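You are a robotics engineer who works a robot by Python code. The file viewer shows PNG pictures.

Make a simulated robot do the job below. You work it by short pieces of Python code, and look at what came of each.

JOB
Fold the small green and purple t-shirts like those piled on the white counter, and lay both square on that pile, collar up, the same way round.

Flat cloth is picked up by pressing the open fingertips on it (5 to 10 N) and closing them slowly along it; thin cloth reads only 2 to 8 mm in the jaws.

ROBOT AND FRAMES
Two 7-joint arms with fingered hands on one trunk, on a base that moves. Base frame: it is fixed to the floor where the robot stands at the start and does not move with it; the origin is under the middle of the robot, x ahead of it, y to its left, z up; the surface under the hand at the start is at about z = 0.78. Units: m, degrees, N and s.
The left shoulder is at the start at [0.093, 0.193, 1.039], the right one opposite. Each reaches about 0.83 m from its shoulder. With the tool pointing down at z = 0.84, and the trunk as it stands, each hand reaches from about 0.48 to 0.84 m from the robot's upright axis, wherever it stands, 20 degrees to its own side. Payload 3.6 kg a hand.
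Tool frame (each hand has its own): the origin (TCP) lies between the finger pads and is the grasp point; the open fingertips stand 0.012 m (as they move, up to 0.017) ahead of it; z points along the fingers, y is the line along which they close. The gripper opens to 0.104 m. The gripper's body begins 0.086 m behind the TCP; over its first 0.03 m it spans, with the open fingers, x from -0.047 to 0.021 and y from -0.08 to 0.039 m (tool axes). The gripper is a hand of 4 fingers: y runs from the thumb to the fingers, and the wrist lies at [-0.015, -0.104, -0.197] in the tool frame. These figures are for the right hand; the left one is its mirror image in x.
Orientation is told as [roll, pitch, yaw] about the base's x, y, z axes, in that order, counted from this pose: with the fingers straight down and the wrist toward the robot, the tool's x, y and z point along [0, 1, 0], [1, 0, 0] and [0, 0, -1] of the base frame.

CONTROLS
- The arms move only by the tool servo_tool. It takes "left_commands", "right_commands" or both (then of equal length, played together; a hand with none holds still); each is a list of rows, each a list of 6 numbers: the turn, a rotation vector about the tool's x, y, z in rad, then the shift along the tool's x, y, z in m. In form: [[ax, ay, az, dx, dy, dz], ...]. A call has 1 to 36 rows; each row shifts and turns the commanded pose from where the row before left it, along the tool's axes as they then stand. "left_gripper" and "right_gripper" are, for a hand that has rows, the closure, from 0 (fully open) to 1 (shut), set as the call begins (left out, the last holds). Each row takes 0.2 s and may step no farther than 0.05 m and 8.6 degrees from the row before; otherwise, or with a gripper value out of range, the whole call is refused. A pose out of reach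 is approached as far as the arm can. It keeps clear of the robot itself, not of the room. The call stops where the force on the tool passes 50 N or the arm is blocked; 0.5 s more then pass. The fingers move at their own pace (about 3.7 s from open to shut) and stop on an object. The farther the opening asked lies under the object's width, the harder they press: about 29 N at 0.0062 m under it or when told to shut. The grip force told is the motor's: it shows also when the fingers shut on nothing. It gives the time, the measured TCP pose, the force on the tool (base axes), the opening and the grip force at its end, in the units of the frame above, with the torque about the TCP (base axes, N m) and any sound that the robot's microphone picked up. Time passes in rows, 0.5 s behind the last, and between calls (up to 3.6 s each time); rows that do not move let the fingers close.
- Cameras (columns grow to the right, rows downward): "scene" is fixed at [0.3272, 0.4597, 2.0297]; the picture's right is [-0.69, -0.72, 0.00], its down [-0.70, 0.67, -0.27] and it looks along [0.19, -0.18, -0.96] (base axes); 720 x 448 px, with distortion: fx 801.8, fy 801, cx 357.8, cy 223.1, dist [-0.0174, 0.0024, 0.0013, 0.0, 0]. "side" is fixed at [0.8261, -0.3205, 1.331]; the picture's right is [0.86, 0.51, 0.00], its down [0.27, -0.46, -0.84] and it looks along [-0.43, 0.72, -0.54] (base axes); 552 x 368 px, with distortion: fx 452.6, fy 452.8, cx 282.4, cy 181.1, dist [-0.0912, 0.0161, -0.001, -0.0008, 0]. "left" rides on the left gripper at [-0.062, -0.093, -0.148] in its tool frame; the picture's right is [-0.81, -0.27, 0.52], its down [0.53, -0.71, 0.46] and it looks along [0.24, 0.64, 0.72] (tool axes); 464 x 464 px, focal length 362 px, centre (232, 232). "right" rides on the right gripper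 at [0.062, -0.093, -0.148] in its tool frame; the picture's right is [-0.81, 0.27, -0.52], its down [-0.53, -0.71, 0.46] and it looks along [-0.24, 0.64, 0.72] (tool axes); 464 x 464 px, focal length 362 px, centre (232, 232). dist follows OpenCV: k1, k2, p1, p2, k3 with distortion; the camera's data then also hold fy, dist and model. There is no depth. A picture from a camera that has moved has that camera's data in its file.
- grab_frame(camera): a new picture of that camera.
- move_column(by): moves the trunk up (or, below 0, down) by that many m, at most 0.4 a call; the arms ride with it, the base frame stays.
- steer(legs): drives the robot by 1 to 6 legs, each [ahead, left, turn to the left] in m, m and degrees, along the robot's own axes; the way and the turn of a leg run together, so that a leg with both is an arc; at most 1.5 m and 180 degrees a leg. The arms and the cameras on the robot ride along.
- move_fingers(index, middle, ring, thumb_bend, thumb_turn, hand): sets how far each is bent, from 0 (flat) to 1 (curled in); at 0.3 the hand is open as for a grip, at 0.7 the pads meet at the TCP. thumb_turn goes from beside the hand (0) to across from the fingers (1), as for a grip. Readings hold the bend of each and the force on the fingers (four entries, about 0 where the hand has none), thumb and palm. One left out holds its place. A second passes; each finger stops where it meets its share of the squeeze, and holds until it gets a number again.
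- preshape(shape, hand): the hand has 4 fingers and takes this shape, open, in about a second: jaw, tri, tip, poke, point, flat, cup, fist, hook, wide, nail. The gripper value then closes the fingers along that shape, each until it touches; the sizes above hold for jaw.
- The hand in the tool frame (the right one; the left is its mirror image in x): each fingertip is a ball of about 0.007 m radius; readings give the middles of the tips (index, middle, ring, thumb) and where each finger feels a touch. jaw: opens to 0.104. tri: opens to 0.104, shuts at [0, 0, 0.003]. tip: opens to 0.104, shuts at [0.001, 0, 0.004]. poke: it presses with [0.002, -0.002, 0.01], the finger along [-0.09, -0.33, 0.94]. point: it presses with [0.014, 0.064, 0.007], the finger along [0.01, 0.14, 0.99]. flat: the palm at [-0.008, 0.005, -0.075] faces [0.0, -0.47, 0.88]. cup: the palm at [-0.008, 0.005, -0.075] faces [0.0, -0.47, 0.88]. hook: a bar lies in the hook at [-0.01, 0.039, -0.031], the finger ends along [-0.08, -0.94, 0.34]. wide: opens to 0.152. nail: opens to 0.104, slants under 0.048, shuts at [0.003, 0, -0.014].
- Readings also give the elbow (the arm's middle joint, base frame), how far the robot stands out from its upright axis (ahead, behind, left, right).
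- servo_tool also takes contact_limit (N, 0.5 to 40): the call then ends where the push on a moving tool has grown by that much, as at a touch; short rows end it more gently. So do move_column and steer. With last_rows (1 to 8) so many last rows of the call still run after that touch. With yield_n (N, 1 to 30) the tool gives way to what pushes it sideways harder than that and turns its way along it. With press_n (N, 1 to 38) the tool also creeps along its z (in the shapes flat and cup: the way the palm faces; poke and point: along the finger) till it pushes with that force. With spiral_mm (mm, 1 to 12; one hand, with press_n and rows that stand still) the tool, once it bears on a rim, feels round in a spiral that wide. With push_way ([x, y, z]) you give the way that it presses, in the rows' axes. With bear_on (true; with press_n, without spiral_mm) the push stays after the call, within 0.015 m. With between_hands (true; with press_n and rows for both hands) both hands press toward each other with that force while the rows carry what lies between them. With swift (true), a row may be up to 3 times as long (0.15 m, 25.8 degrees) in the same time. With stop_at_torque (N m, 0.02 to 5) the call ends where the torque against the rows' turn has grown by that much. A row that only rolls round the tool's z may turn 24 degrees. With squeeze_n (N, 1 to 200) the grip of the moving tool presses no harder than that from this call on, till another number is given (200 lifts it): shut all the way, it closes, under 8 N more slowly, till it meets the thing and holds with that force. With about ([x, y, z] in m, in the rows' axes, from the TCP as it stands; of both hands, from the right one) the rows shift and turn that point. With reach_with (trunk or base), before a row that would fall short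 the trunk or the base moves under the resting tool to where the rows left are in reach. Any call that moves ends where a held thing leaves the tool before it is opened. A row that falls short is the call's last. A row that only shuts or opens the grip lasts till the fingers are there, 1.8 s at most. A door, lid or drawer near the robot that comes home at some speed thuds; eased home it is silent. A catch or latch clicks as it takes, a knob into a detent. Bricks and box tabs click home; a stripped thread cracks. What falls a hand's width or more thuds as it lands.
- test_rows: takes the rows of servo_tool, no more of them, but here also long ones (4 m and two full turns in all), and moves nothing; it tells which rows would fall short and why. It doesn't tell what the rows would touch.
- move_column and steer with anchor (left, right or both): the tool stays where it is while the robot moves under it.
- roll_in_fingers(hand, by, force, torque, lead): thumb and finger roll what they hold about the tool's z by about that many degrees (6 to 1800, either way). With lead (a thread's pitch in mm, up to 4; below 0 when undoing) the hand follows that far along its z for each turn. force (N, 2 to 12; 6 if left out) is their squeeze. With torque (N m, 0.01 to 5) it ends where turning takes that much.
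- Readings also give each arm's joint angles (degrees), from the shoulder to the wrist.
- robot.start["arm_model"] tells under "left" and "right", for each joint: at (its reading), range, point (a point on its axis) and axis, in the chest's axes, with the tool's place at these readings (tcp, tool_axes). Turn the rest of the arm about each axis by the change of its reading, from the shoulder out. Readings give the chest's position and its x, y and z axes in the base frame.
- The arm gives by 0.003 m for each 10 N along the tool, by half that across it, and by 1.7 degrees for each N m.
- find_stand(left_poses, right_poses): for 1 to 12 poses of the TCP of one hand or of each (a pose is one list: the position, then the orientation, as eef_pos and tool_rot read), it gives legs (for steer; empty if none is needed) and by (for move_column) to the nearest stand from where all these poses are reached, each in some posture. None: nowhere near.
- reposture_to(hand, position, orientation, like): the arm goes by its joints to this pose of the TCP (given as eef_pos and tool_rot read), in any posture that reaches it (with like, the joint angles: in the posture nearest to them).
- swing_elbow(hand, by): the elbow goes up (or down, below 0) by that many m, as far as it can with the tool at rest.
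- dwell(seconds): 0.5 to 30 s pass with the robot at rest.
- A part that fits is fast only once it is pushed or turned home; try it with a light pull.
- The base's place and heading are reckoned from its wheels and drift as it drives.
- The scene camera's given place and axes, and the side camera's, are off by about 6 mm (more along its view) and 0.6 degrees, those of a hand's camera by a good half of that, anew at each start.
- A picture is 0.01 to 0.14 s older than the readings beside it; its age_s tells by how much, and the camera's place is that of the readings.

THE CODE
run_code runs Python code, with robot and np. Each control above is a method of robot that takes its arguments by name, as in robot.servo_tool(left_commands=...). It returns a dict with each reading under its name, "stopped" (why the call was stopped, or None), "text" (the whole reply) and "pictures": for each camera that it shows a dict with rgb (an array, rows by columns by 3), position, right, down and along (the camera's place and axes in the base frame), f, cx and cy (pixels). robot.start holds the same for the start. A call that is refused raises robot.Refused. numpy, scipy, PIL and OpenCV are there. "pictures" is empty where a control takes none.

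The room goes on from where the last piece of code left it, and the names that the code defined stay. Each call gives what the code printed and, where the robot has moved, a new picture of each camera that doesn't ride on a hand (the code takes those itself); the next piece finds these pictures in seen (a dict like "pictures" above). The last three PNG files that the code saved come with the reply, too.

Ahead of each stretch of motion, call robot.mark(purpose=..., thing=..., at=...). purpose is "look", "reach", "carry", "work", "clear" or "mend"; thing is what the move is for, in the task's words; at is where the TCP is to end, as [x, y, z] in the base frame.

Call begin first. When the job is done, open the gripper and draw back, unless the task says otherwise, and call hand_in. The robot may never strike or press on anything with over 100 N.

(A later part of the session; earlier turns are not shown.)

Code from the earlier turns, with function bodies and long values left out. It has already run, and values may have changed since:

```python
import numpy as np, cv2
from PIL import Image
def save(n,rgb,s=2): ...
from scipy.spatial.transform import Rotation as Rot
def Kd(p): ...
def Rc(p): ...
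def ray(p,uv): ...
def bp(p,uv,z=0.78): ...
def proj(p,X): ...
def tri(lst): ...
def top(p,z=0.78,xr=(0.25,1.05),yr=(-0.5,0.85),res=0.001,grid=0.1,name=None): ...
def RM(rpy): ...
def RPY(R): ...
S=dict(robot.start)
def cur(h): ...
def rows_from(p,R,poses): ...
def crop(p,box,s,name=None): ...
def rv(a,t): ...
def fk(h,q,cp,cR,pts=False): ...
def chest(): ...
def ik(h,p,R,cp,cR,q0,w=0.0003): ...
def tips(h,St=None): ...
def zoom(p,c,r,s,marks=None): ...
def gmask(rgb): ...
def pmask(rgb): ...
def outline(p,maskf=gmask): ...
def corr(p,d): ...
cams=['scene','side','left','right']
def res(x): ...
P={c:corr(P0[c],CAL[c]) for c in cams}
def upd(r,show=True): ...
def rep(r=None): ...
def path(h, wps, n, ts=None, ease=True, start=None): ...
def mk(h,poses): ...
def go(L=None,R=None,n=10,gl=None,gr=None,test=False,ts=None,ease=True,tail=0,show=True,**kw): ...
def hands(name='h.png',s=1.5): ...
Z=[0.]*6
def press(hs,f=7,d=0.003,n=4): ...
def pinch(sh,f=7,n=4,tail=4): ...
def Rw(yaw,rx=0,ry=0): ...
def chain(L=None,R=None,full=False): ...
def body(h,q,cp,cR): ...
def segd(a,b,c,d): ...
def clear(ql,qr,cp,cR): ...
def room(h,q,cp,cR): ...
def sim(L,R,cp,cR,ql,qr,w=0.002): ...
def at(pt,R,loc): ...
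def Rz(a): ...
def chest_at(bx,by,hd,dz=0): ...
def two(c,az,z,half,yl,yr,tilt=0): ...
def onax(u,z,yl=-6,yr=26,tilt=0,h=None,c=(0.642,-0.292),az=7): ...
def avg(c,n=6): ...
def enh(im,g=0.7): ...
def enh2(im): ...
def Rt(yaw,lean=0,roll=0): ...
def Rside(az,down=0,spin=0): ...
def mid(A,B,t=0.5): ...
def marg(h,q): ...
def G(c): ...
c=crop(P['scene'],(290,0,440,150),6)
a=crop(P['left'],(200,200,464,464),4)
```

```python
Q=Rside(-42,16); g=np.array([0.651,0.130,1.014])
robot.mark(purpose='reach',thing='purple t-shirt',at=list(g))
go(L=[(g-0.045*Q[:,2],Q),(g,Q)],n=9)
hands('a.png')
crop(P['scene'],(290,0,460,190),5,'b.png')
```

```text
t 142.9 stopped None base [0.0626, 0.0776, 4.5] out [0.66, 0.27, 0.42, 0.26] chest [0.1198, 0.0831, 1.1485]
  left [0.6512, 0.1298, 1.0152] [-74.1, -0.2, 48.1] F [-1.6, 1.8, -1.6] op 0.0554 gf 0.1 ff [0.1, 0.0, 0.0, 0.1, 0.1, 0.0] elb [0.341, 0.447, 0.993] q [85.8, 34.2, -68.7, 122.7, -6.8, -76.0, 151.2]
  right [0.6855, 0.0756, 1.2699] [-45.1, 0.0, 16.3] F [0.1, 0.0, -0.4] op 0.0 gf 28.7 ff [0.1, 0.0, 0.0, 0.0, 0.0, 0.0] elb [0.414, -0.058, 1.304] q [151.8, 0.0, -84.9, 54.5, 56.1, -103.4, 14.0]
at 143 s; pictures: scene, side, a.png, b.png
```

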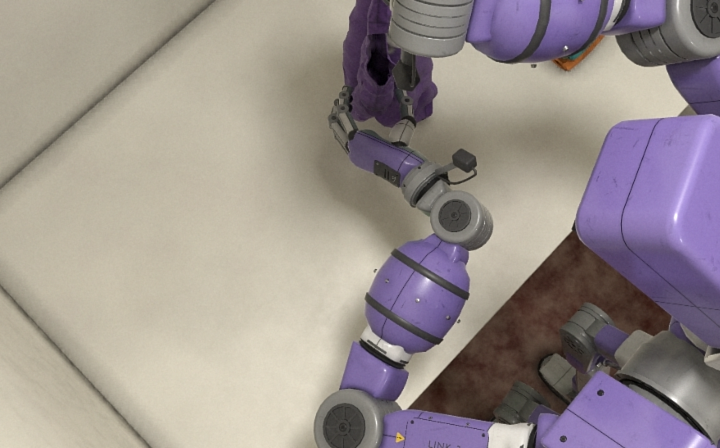

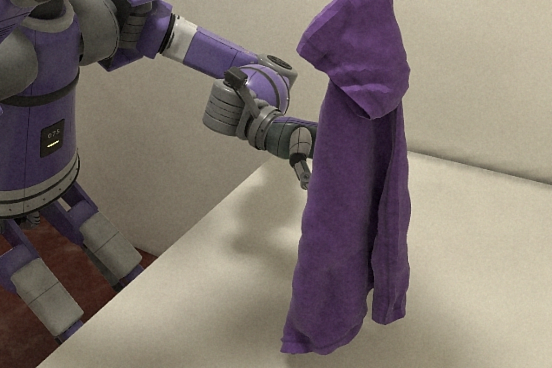

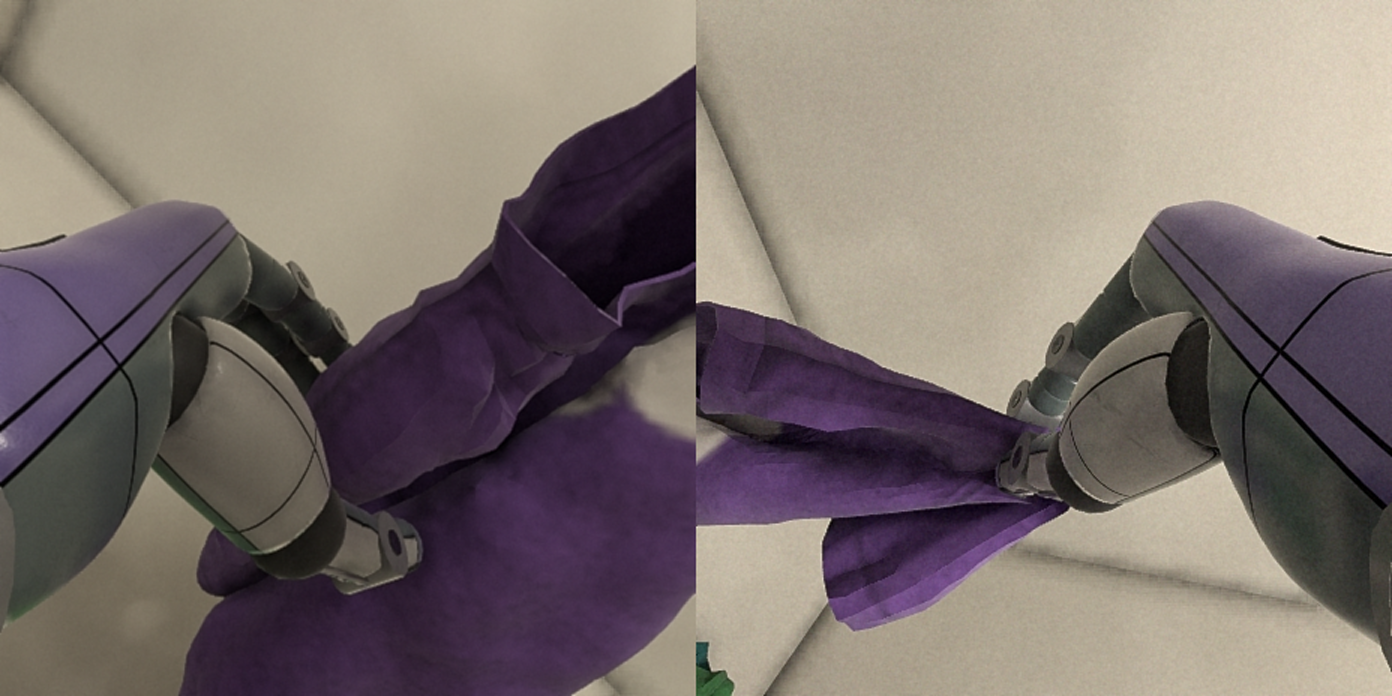

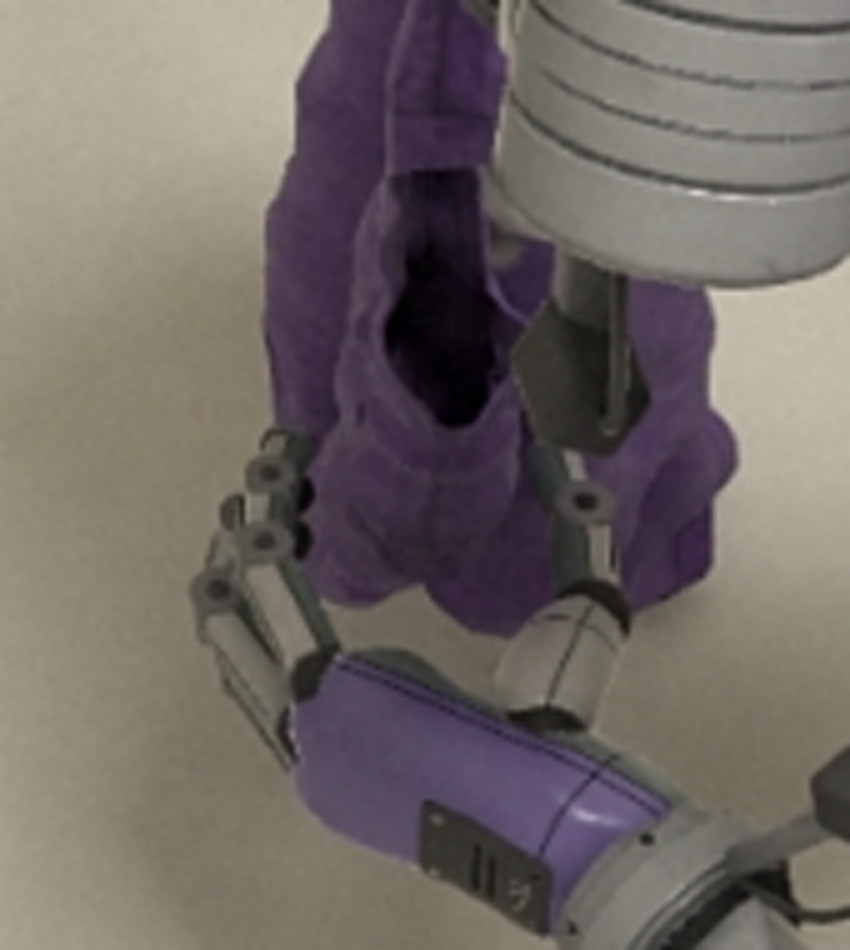

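```python
robot.mark(purpose='work',thing='purple t-shirt',at=list(g))
upd(robot.servo_tool(left_commands=[Z]*2,left_gripper=1),False); print(S['left_fingertips'],S['left_grasp_force'])
pl,Ql=cur('left');pr,Qr=cur('right')
QL=Rt(-5,15);QR=Rt(8,15)
L=[([0.645,0.215,1.09],mid(Ql,QL,0.35)),([0.645,0.265,1.18],mid(Ql,QL,0.7)),([0.645,0.275,1.245],QL)]
R=[([0.67,0.055,1.265],mid(Qr,QR,0.35)),([0.655,0.035,1.255],mid(Qr,QR,0.7)),([0.65,0.025,1.245],QR)]
print([round(np.linalg.norm(np.array(a[0])-b[0]),3) for a,b in zip(L,R)],np.linalg.norm(pl-pr))
sim(L,R,*chest(),S['left_joint angles'],S['right_joint angles'])
robot.mark(purpose='work',thing='purple t-shirt',at=L[-1][0])
go(L=L,R=R,n=18,ts=[1,2,3],tail=2)
hands()
```

```text
[[-0.0066, 0.0016, 0.0039], [0.0114, -0.0013, 0.0043], [0.0272, 0.0004, 0.0008], [-0.0008, -0.0111, 0.0032]] 28.8
[np.float64(0.238), np.float64(0.242), np.float64(0.25)] 0.26283747830170656
0 0 [105  52 -64 125  32 -67 114] [ 149   12  -77   70   60 -104   28] [0.118 6.    6.   ] (np.float64(0.265), np.float64(0.107)) (np.float64(0.308), np.float64(0.326))
0 0 [123  50 -60 109  61 -76  69] [ 145   24  -69   85   63 -101   41] [0.101 6.    6.   ] (np.float64(0.308), np.float64(0.113)) (np.float64(0.308), np.float64(0.263))
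0 0 [137  40 -62  91  70 -89  39] [139  32 -64  94  64 -96  51] [0.112 6.    6.   ] (np.float64(0.308), np.float64(0.156)) (np.float64(0.308), np.float64(0.22))
t 150.4 stopped None base [0.0626, 0.0776, 4.5] out [0.63, 0.27, 0.45, 0.41] chest [0.1198, 0.0834, 1.1478]
  left [0.6447, 0.2753, 1.2447] [0.1, -15.1, -5.0] F [-0.5, 0.0, -0.7] op 0.0 gf 28.8 ff [0.1, 0.0, 0.1, 0.0, 0.1, 0.1] elb [0.337, 0.48, 1.242] q [142.4, 41.4, -69.6, 91.4, 73.3, -85.0, 39.9]
  right [0.65, 0.0251, 1.2443] [0.3, -15.0, 7.9] F [-0.1, 0.1, -0.3] op 0.0 gf 29.0 ff [0.1, 0.0, 0.0, 0.0, 0.0, 0.0] elb [0.42, -0.233, 1.24] q [139.5, 32.7, -64.2, 94.1, 64.9, -95.3, 51.6]
at 151 s; pictures: scene, side, h.png
```

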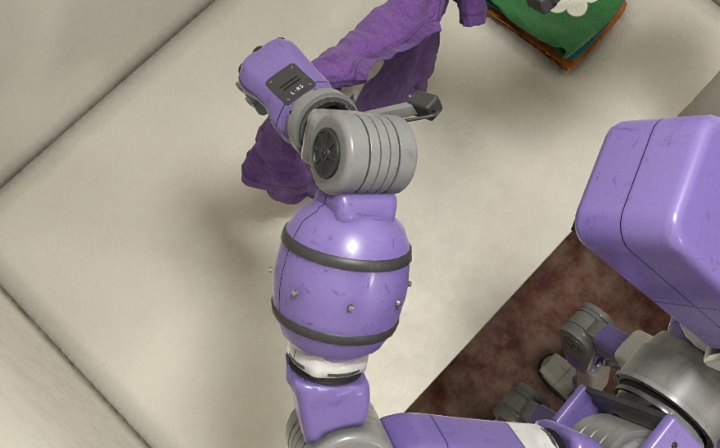

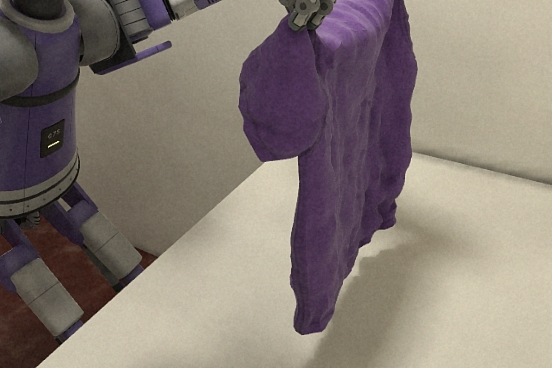

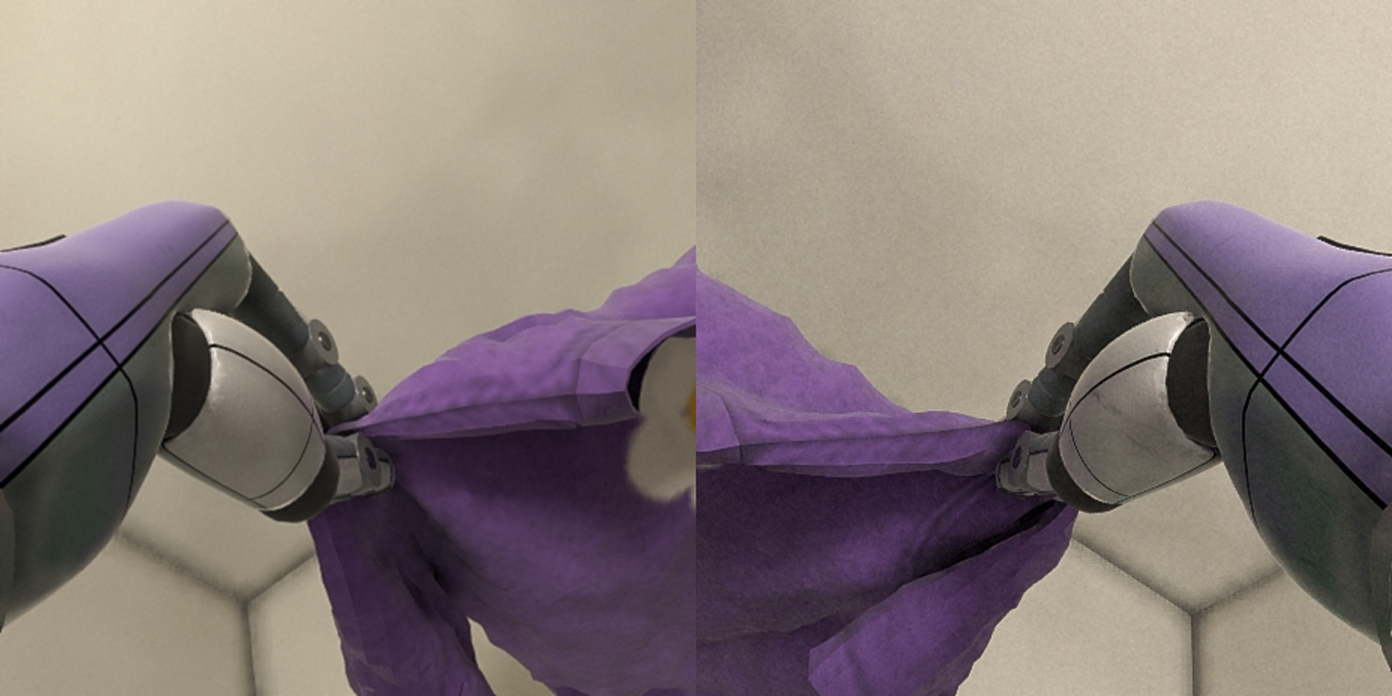

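```python
def hold(x,z,c=0.135,half=0.136,toe=30,lean=20,out=0,az=2):
    a=np.radians(az); v=np.array([-np.sin(a),np.cos(a),0]); ce=np.array([x,c+(x-0.62)*np.tan(a),z]); Ly=Rz(az)@Rot.from_euler('y',-lean,degrees=True).as_matrix()
    return (ce+half*v,Ly@Rot.from_euler('x',out,degrees=True).as_matrix()@RM([0,0,-toe])),(ce-half*v,Ly@Rot.from_euler('x',-out,degrees=True).as_matrix()@RM([0,0,toe]))
W=[hold(0.84,1.21,toe=30,lean=40),hold(0.80,1.15,toe=32,lean=35),hold(0.65,1.0,toe=40,lean=20),hold(0.53,0.88,toe=50,lean=8),hold(0.455,0.82,toe=58,lean=0)]
cp,cR=chest()
print(chain([w[0] for w in W],[w[1] for w in W]))
sim([w[0] for w in W],[w[1] for w in W],cp,cR,S['left_joint angles'],S['right_joint angles'])
def chest_h(by,bx=None,byy=None,hd=None):
    b=np.array(S['robot x, y, heading']); bx=b[0] if bx is None else bx; byy=b[1] if byy is None else byy; hd=b[2] if hd is None else hd
    pit=np.radians(35.9-53*by); x=0.0732-0.173*by; z=1.0508+0.938*by
    r=Rz(hd); return np.array([bx,byy,0])+r@np.array([x,0,z]), r@Rot.from_euler('y',pit).as_matrix()
print(chest_h(0.1),cp,cR)
sim([w[0] for w in W],[w[1] for w in W],*chest_h(0.18),S['left_joint angles'],S['right_joint angles'])
```

```text
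ok
0 0 [129  29 -71  59  71 -41  -6] [128  30 -69  66  58 -46   8] [0.208 4.    4.   ] (np.float64(0.308), np.float64(0.207)) (np.float64(0.308), np.float64(0.235))
0 0 [125  37 -73  75  67 -44   2] [123  37 -71  81  56 -50  14] [0.207 4.    4.   ] (np.float64(0.308), np.float64(0.168)) (np.float64(0.308), np.float64(0.2))
0 0 [114  57 -78 110  66 -48  13] [112  54 -76 115  56 -55  26] [0.204 4.    4.   ] (np.float64(0.269), np.float64(0.091)) (np.float64(0.269), np.float64(0.127))
0 0 [104  67 -86 124  68 -43   7] [101  63 -83 129  55 -50  25] [0.2 4.  4. ] (np.float64(0.151), np.float64(0.063)) (np.float64(0.151), np.float64(0.098))
0 0 [ 99  71 -91 128  72 -40  -2] [ 95  66 -89 133  56 -45  19] [0.196 4.    4.   ] (np.float64(0.09), np.float64(0.055)) (np.float64(0.09), np.float64(0.089))
(array([0.11832768, 0.08198586, 1.1446    ]), array([[ 0.85808865, -0.0784591 ,  0.50747221],
       [ 0.06753304,  0.99691733,  0.03993893],
       [-0.50904142,  0.        ,  0.86074203]])) [0.1198 0.0834 1.1478] [[ 8.603e-01 -7.790e-02  5.037e-01]
 [ 6.710e-02  9.970e-01  3.950e-02]
 [-5.053e-01 -1.000e-04  8.630e-01]]
0 0 [120  30 -75  61  68 -33  -3] [119  31 -75  68  52 -38  14] [0.208 4.    4.   ] (np.float64(0.381), np.float64(0.203)) (np.float64(0.381), np.float64(0.227))
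0 0 [115  38 -77  74  63 -35   5] [114  37 -76  81  49 -41  20] [0.207 4.    4.   ] (np.float64(0.381), np.float64(0.169)) (np.float64(0.377), np.float64(0.197))
0 0 [104  55 -83 105  59 -39  14] [102  53 -82 110  46 -47  29] [0.204 4.    4.   ] (np.float64(0.269), np.float64(0.099)) (np.float64(0.269), np.float64(0.131))
0 0 [ 94  63 -91 115  60 -34   7] [ 92  59 -90 121  44 -41  27] [0.2 4.  4. ] (np.float64(0.151), np.float64(0.077)) (np.float64(0.151), np.float64(0.109))
0 0 [ 90  65 -97 117  68 -31  -5] [ 87  60 -96 122  48 -36  20] [0.196 4.    4.   ] (np.float64(0.09), np.float64(0.071)) (np.float64(0.09), np.float64(0.104))
at 152 s; pictures: scene, side
```

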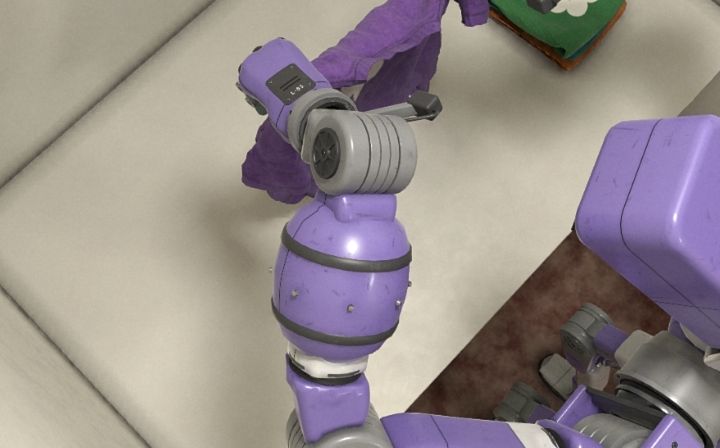

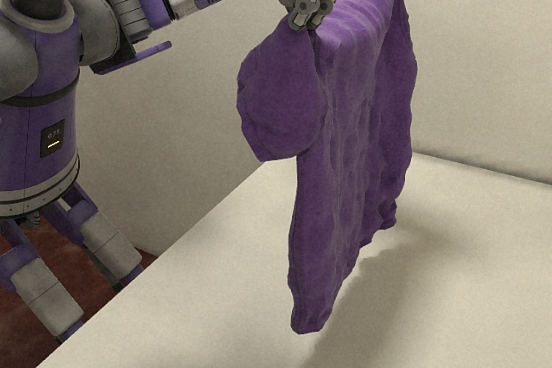

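```python
w=hold(0.845,1.23,half=0.135,toe=38,lean=30)
robot.mark(purpose='work',thing='purple t-shirt',at=list(w[0][0]))
go(L=[w[0]],R=[w[1]],n=14,tail=2)
hands()
```

```text
t 155.3 stopped None base [0.0626, 0.0777, 4.5] out [0.82, 0.27, 0.31, 0.33] chest [0.12, 0.0834, 1.1473]
  left [0.841, 0.2763, 1.2294] [19.5, -23.4, -40.3] F [-0.7, -1.3, -1.2] op 0.0 gf 29.4 ff [0.1, 0.0, 0.0, 0.0, 0.0, 0.0] elb [0.41, 0.315, 1.254] q [140.0, 7.6, -63.7, 11.5, 91.3, -56.6, -46.8]
  right [0.8499, 0.0085, 1.2304] [-19.6, -23.2, 44.1] F [-0.4, 1.7, -0.5] op 0.0 gf 28.7 ff [0.0, 0.1, 0.0, 0.1, 0.0, 0.0] elb [0.45, -0.151, 1.224] q [134.2, 17.0, -60.2, 38.5, 73.3, -58.2, -22.8]
at 155 s; pictures: scene, side, h.png
```

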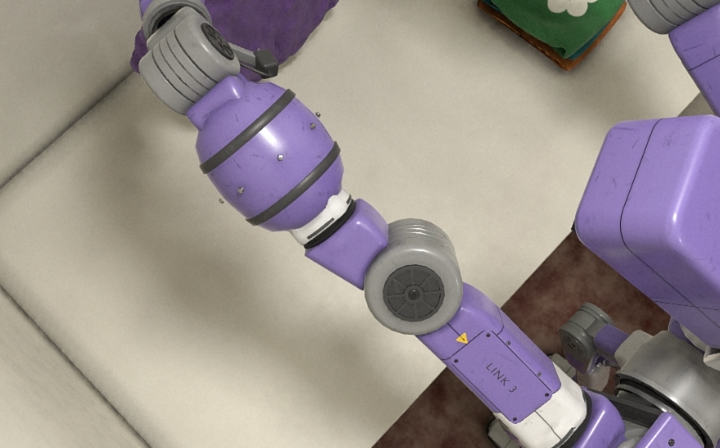

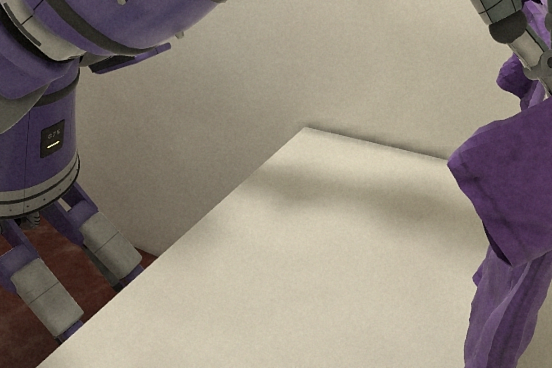

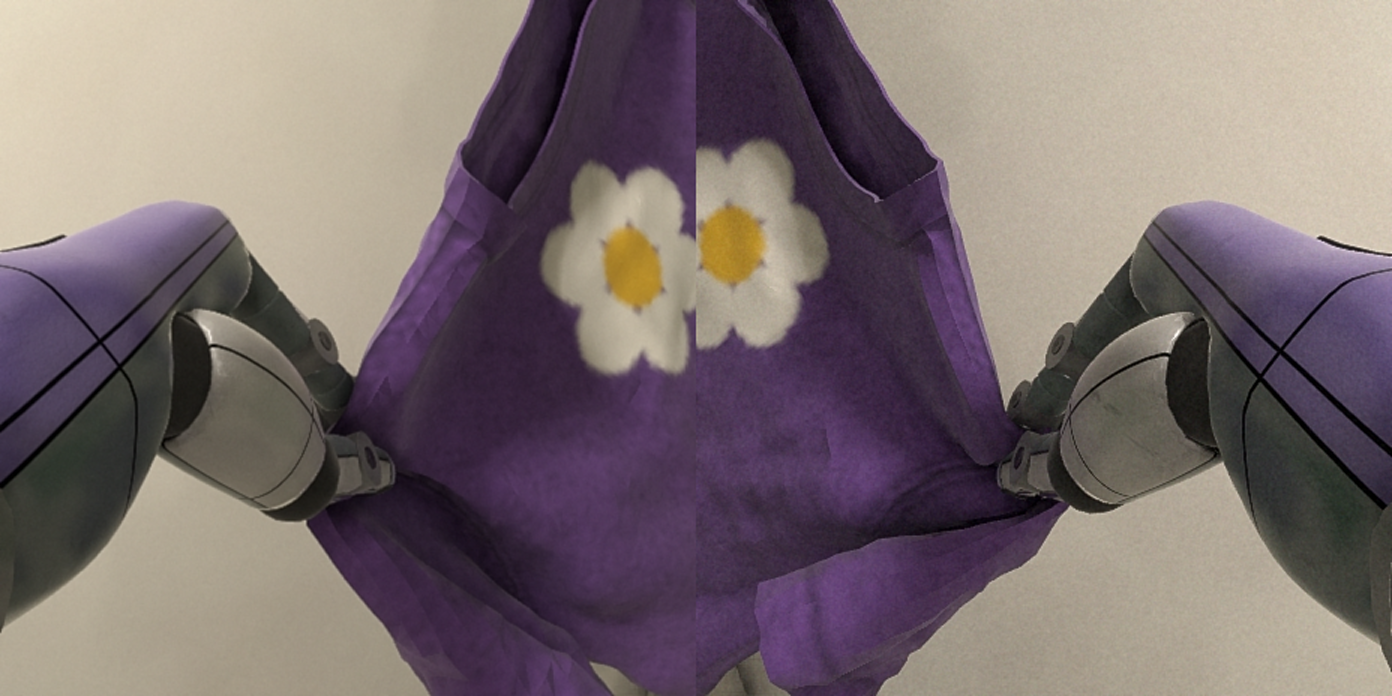

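```python
for c in cams: P[c]=G(c)
print(tri([(P['right'],(42,388)),(P['side'],(448,160))]))
print(tri([(P['right'],(55,455)),(P['side'],(478,128))]))
print(tri([(P['right'],(42,388)),(P['side'],(478,128))]))
print('flower',tri([(P['right'],(23,163)),(P['left'],(423,178))]))
print('collarR',tri([(P['right'],(163,107)),(P['left'],(372,-40))]))
a=crop(P['side'],(400,0,552,368),2);b=crop(P['right'],(0,96,464,464),2)
Image.fromarray(np.hstack([a,b])).save('a.png')
```

```text
(array([0.78922404, 0.00449298, 1.16273872]), [array([-9. ,  9.2]), array([ 5.1, -3. ])])
(array([ 0.79049765, -0.01351981,  1.18736923]), [array([ 37.7, -37.8]), array([-21.9,  10.3])])
(array([0.79330674, 0.00900042, 1.18042115]), [array([ 23.9, -21.2]), array([-13.4,   7.4])])
flower (array([0.8458322 , 0.14846178, 1.15008504]), [array([ 1.7, -0.5]), array([1.8, 0.5])])
collarR (array([0.81896768, 0.09464077, 1.26037585]), [array([-2.6,  1.5]), array([-2.4, -1.3])])
at 157 s; pictures: a.png
```

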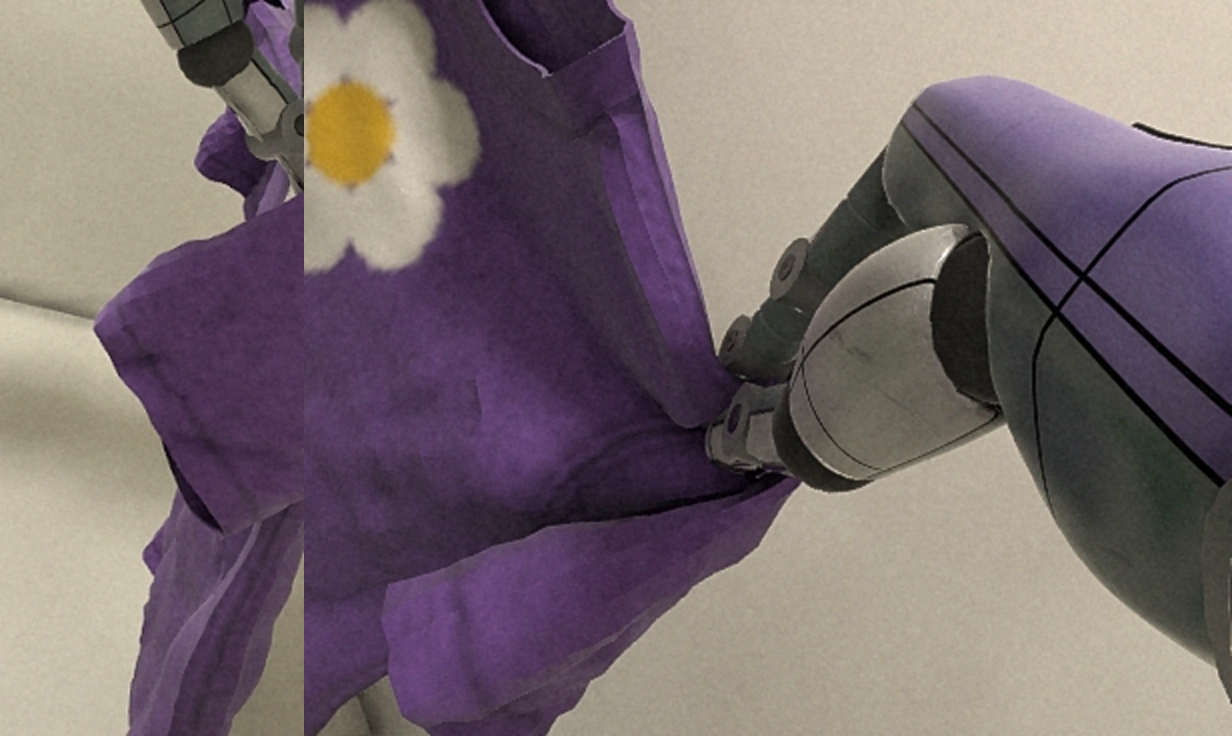

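```python
W=[hold(0.835,1.197,half=0.135,toe=42,lean=30),hold(0.795,1.16,half=0.135,toe=48,lean=27),hold(0.70,1.065,half=0.135,toe=62,lean=17),hold(0.58,0.95,half=0.135,toe=75,lean=5)]
sim([w[0] for w in W],[w[1] for w in W],*chest(),S['left_joint angles'],S['right_joint angles'])
robot.mark(purpose='work',thing='purple t-shirt',at=list(W[-1][0][0]))
go(L=[w[0] for w in W],R=[w[1] for w in W],n=20)
hands()
top(P['scene'],z=0.785,xr=(0.3,0.95),yr=(-0.25,0.55),grid=0.05,name='t1.png')
```

```text
0 0 [133  20 -66  37  89 -56 -37] [129  22 -61  50  73 -58 -22] [0.201 4.    4.   ] (np.float64(0.307), np.float64(0.254)) (np.float64(0.307), np.float64(0.271))
0 0 [128  29 -68  56  89 -58 -32] [125  30 -61  65  76 -62 -20] [0.199 4.    4.   ] (np.float64(0.307), np.float64(0.205)) (np.float64(0.307), np.float64(0.233))
0 0 [120  43 -69  80  96 -64 -34] [115  42 -62  87  85 -67 -22] [0.192 4.    4.   ] (np.float64(0.307), np.float64(0.144)) (np.float64(0.298), np.float64(0.177))
0 0 [109  55 -73 100 103 -65 -38] [103  52 -65 106  93 -66 -24] [0.187 4.    4.   ] (np.float64(0.221), np.float64(0.099)) (np.float64(0.221), np.float64(0.132))
t 161.3 stopped None base [0.0626, 0.0776, 4.5] out [0.57, 0.27, 0.5, 0.5] chest [0.1197, 0.0831, 1.1479]
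  left [0.5741, 0.2675, 0.9518] [5.2, -1.3, -72.7] F [-0.1, -4.7, -0.5] op 0.0 gf 28.3 ff [0.0, 0.0, 0.0, 0.0, 0.0, 0.1] elb [0.303, 0.529, 1.093] q [104.6, 54.2, -67.0, 100.8, 100.4, -67.0, -36.7]
  right [0.5844, -0.0006, 0.9508] [-4.9, -1.7, 76.6] F [-0.3, 4.8, 0.5] op 0.0 gf 28.8 ff [0.0, 0.0, 0.0, 0.0, 0.0, 0.0] elb [0.373, -0.322, 1.083] q [102.1, 52.5, -64.7, 106.8, 92.6, -65.6, -23.9]
at 161 s; pictures: scene, side, h.png, t1.png
```

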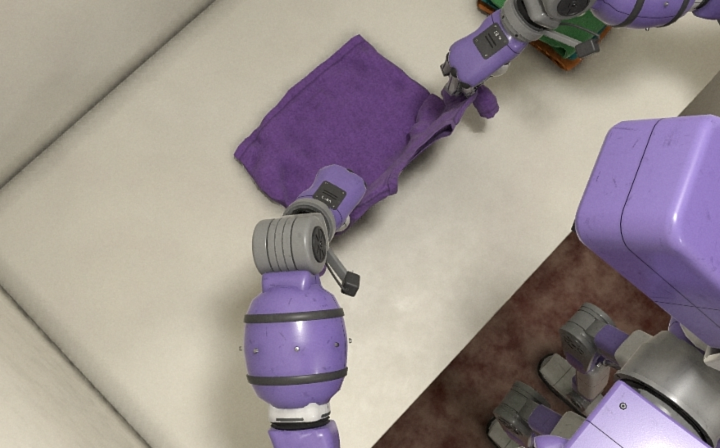

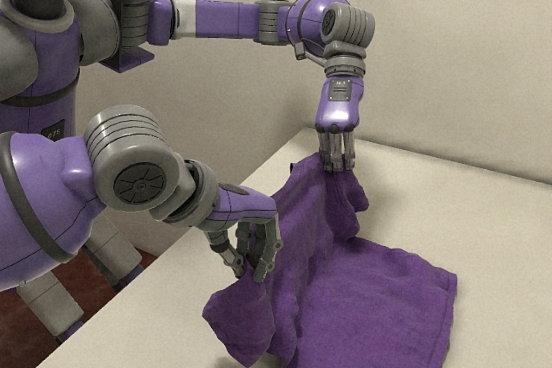

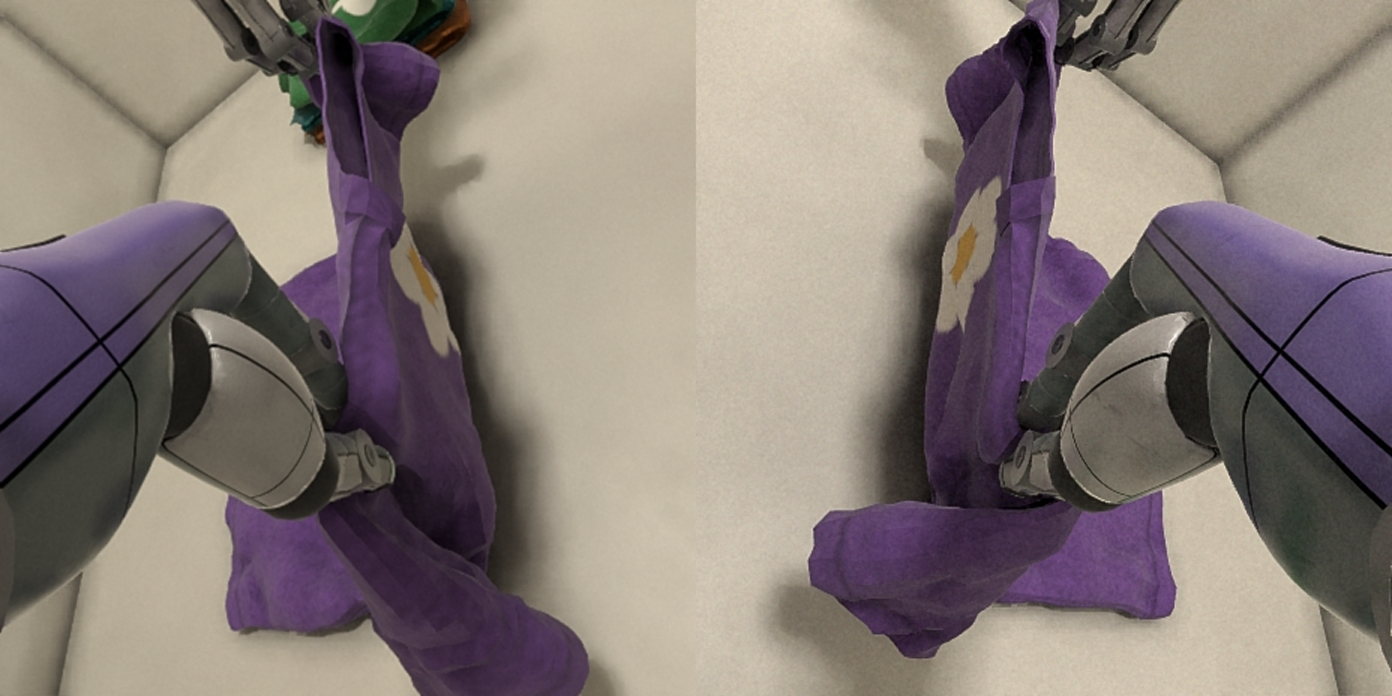

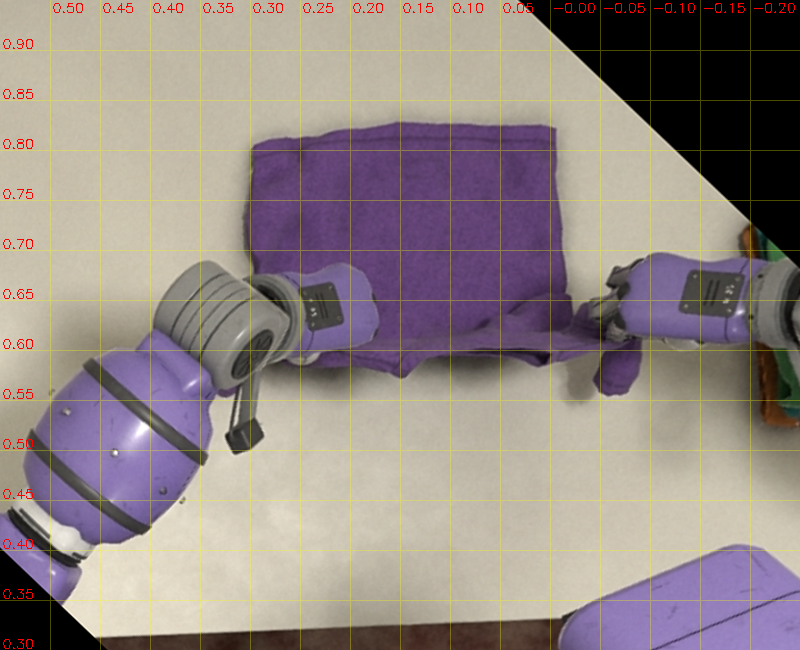

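```python
W=[hold(0.553,0.912,half=0.130,toe=76,lean=3),hold(0.515,0.872,half=0.10,toe=76,lean=0,out=5),hold(0.475,0.838,half=0.092,toe=72,lean=0,out=5)]
robot.mark(purpose='work',thing='purple t-shirt',at=list(W[-1][0][0]))
go(L=[w[0] for w in W],R=[w[1] for w in W],n=12)
hands()
top(P['scene'],z=0.785,xr=(0.3,0.95),yr=(-0.25,0.55),grid=0.05,name='t1.png')
```

```text
t 164.2 stopped None base [0.0626, 0.0776, 4.5] out [0.47, 0.27, 0.51, 0.49] chest [0.1196, 0.0833, 1.1482]
  left [0.4706, 0.2239, 0.8383] [1.1, 4.8, -70.3] F [-0.1, -0.1, -0.1] op 0.0 gf 28.6 ff [0.0, 0.1, 0.0, 0.0, 0.0, 0.0] elb [0.274, 0.538, 1.058] q [93.2, 57.9, -76.6, 121.5, 79.7, -57.4, -15.1]
  right [0.4775, 0.0355, 0.8373] [-1.4, 5.2, 74.6] F [0.0, -0.7, -0.1] op 0.0 gf 28.5 ff [0.0, 0.0, 0.1, 0.1, 0.0, 0.1] elb [0.36, -0.32, 1.04] q [91.3, 51.9, -75.5, 124.5, 69.5, -60.8, -0.5]
at 164 s; pictures: scene, side, h.png, t1.png
```

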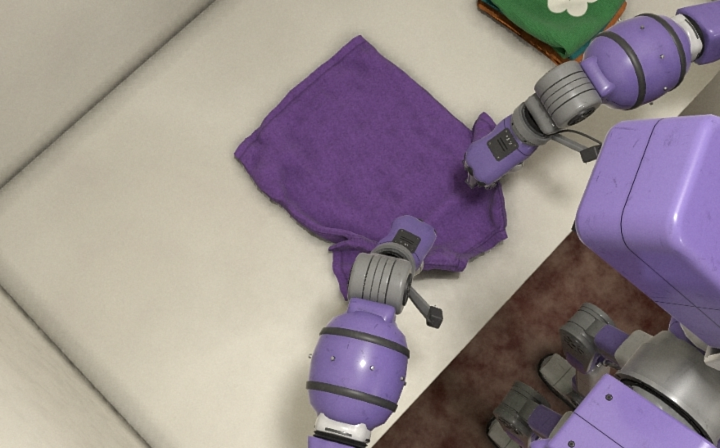

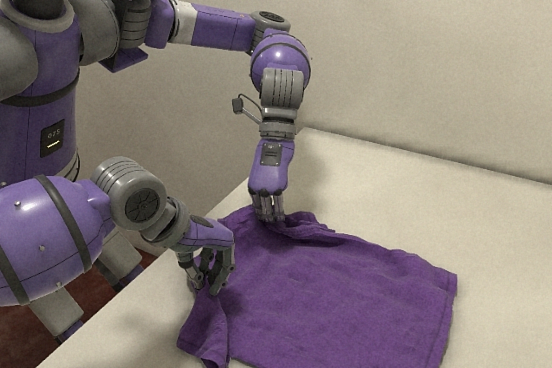

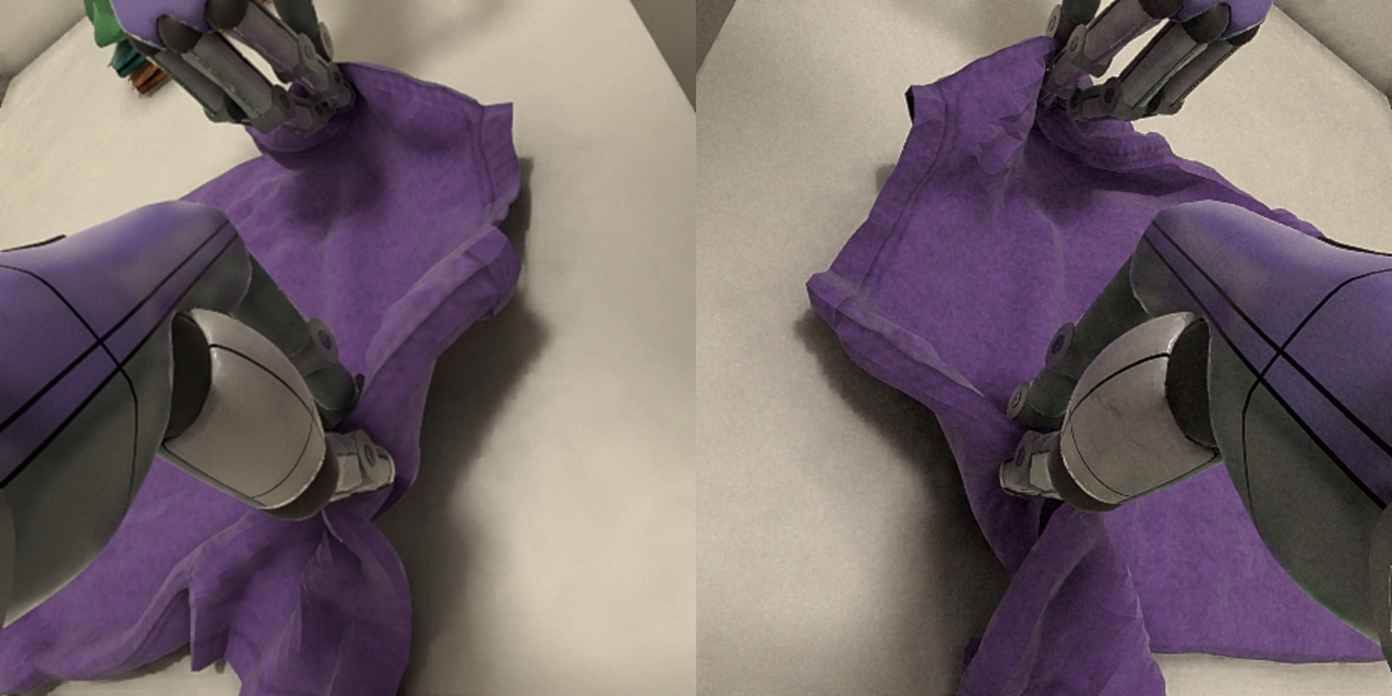

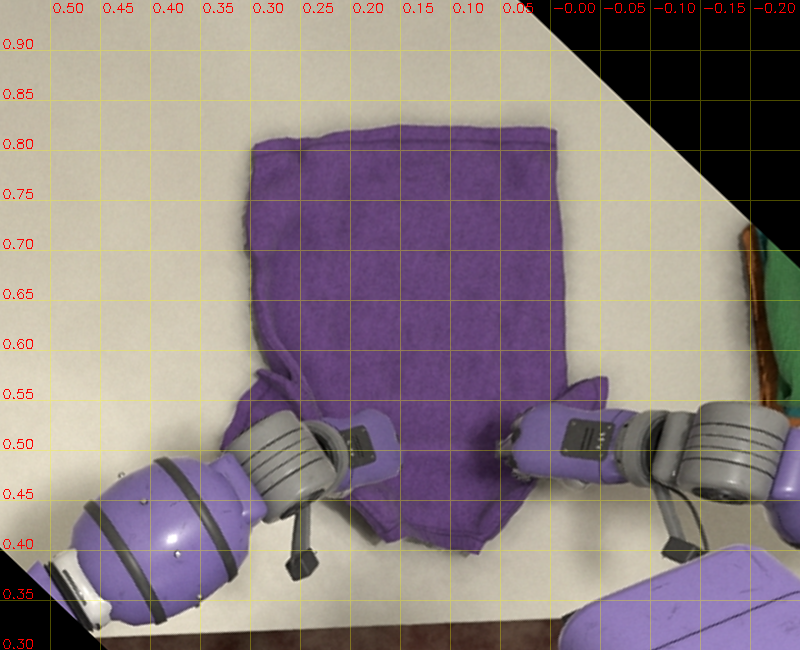

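```python
W=[hold(0.457,0.826,c=0.137,half=0.118,toe=62,lean=0),hold(0.438,0.812,c=0.137,half=0.134,toe=52,lean=0)]
sim([w[0] for w in W],[w[1] for w in W],*chest(),S['left_joint angles'],S['right_joint angles'])
robot.mark(purpose='work',thing='purple t-shirt',at=list(W[-1][0][0]))
r=go(L=[w[0] for w in W],R=[w[1] for w in W],n=7)
hands()
top(P['scene'],z=0.785,xr=(0.3,0.95),yr=(-0.25,0.55),grid=0.05,name='t1.png')
```

```text
0 0 [ 87  68 -77 127  75 -47  -8] [ 84  61 -74 131  60 -53  11] [0.158 4.    4.   ] (np.float64(0.096), np.float64(0.063)) (np.float64(0.096), np.float64(0.102))
0 0 [ 82  73 -76 132  61 -44   8] [ 77  65 -73 137  46 -53  26] [0.195 4.    4.   ] (np.float64(0.082), np.float64(0.052)) (np.float64(0.082), np.float64(0.09))
t 166.2 stopped None base [0.0626, 0.0776, 4.5] out [0.44, 0.27, 0.55, 0.53] chest [0.1197, 0.0832, 1.1482]
  left [0.4335, 0.2636, 0.8122] [0.0, -0.1, -50.0] F [0.1, -2.4, -0.1] op 0.0 gf 29.2 ff [0.0, 0.0, 0.1, 0.0, 0.0, 0.0] elb [0.198, 0.572, 1.068] q [81.4, 72.5, -75.9, 132.3, 60.8, -43.9, 8.4]
  right [0.4427, -0.0031, 0.8122] [0.0, -0.1, 53.6] F [0.0, 2.7, -0.1] op 0.0 gf 29.6 ff [0.0, 0.0, 0.0, 0.0, 0.1, 0.0] elb [0.294, -0.367, 1.035] q [76.9, 64.6, -73.0, 137.4, 45.4, -53.6, 27.0]
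at 166 s; pictures: scene, side, h.png, t1.png
```

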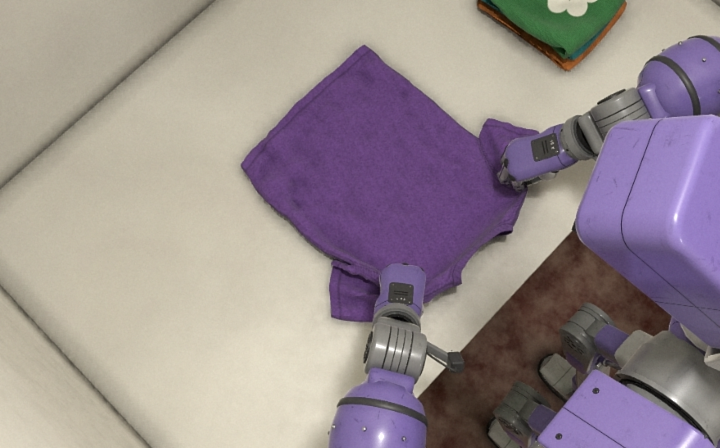

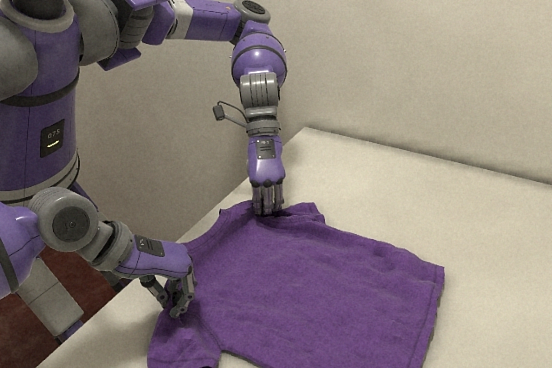

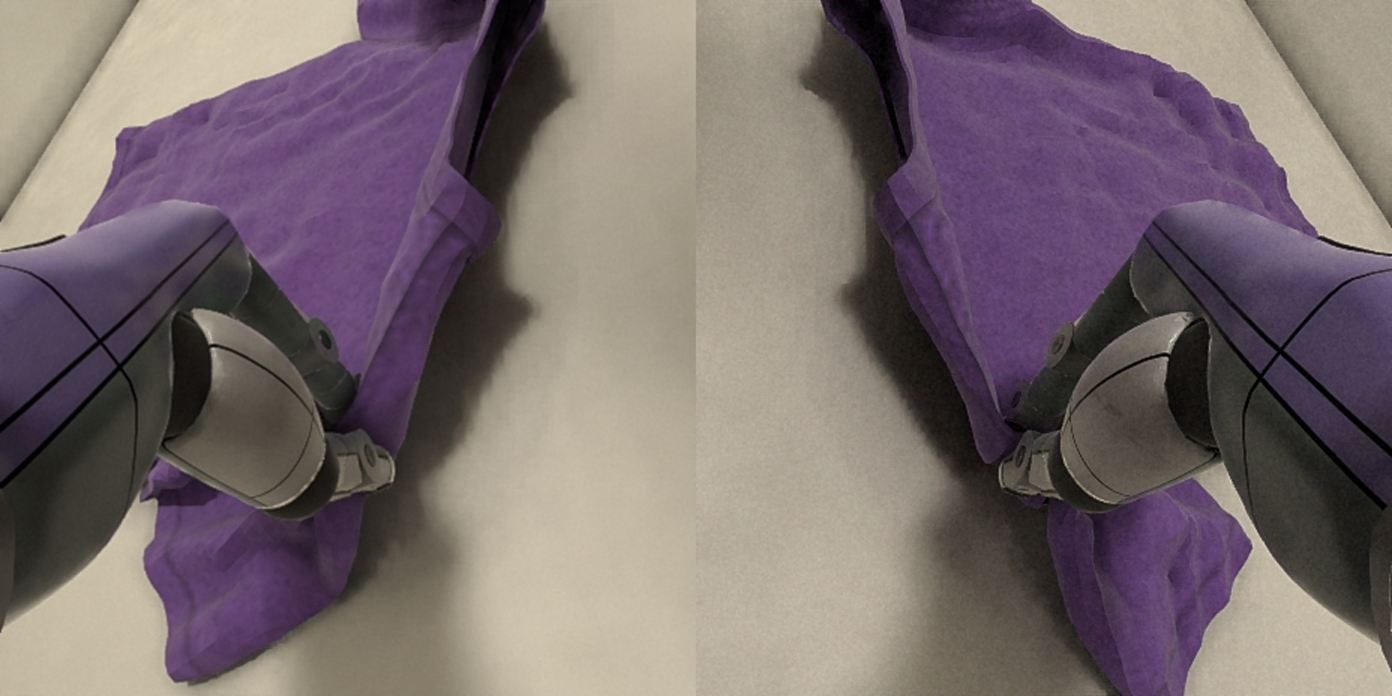

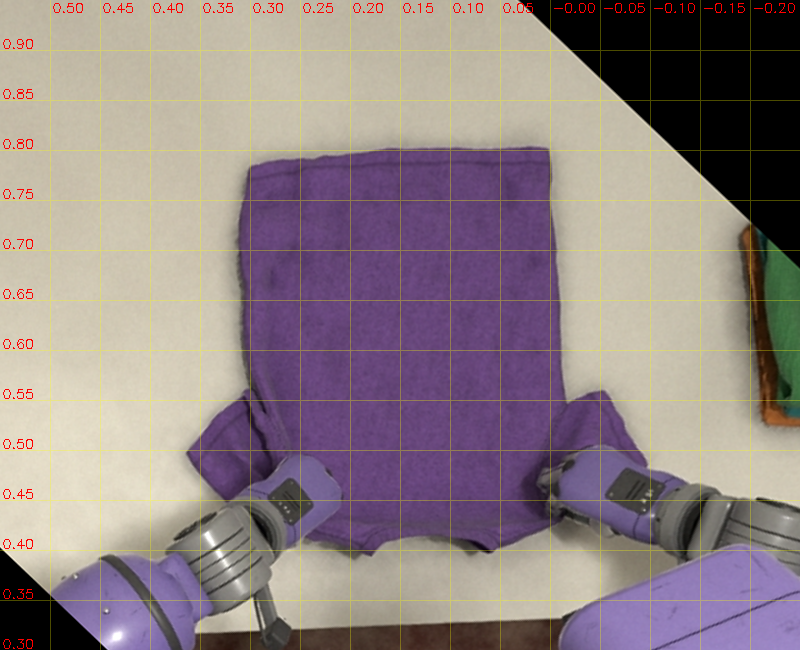

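```python
pl,Ql=cur('left');pr,Qr=cur('right')
L=[(pl+[-0.005,0.004,0],Ql),(pl+[-0.008,0.008,0.02],Ql),([0.46,0.33,0.90],RM([0,0,-62]))]
R=[(pr+[-0.005,-0.004,0],Qr),(pr+[-0.008,-0.008,0.02],Qr),([0.52,0.01,0.92],RM([0,0,52]))]
robot.mark(purpose='clear',thing='purple t-shirt',at=L[-1][0])
go(L=L,R=R,n=12,ts=[4.5,6.5,12],ease=False,gl=0.68,gr=0.68)
hands()
top(P['scene'],z=0.785,xr=(0.3,0.9),yr=(-0.2,0.5),res=0.0008,grid=0.05,name='t1.png')
```

```text
t 169.1 stopped None base [0.0625, 0.0776, 4.5] out [0.52, 0.27, 0.56, 0.51] chest [0.1196, 0.083, 1.1477]
  left [0.4602, 0.33, 0.8999] [0.1, 0.1, -61.8] F [-0.4, 0.1, 0.1] op 0.0333 gf 0.0 ff [0.0, 0.0, 0.0, 0.1, 0.0, 0.0] elb [0.179, 0.583, 1.106] q [91.6, 78.9, -66.4, 122.4, 100.0, -55.6, -29.3]
  right [0.5201, 0.0099, 0.9198] [0.0, 0.0, 52.2] F [-0.5, -0.1, -0.3] op 0.0343 gf 0.0 ff [0.0, 0.0, 0.0, 0.0, 0.0, 0.0] elb [0.349, -0.341, 1.069] q [95.7, 57.3, -65.6, 127.6, 69.2, -65.5, 20.5]
at 169 s; pictures: scene, side, h.png, t1.png
```

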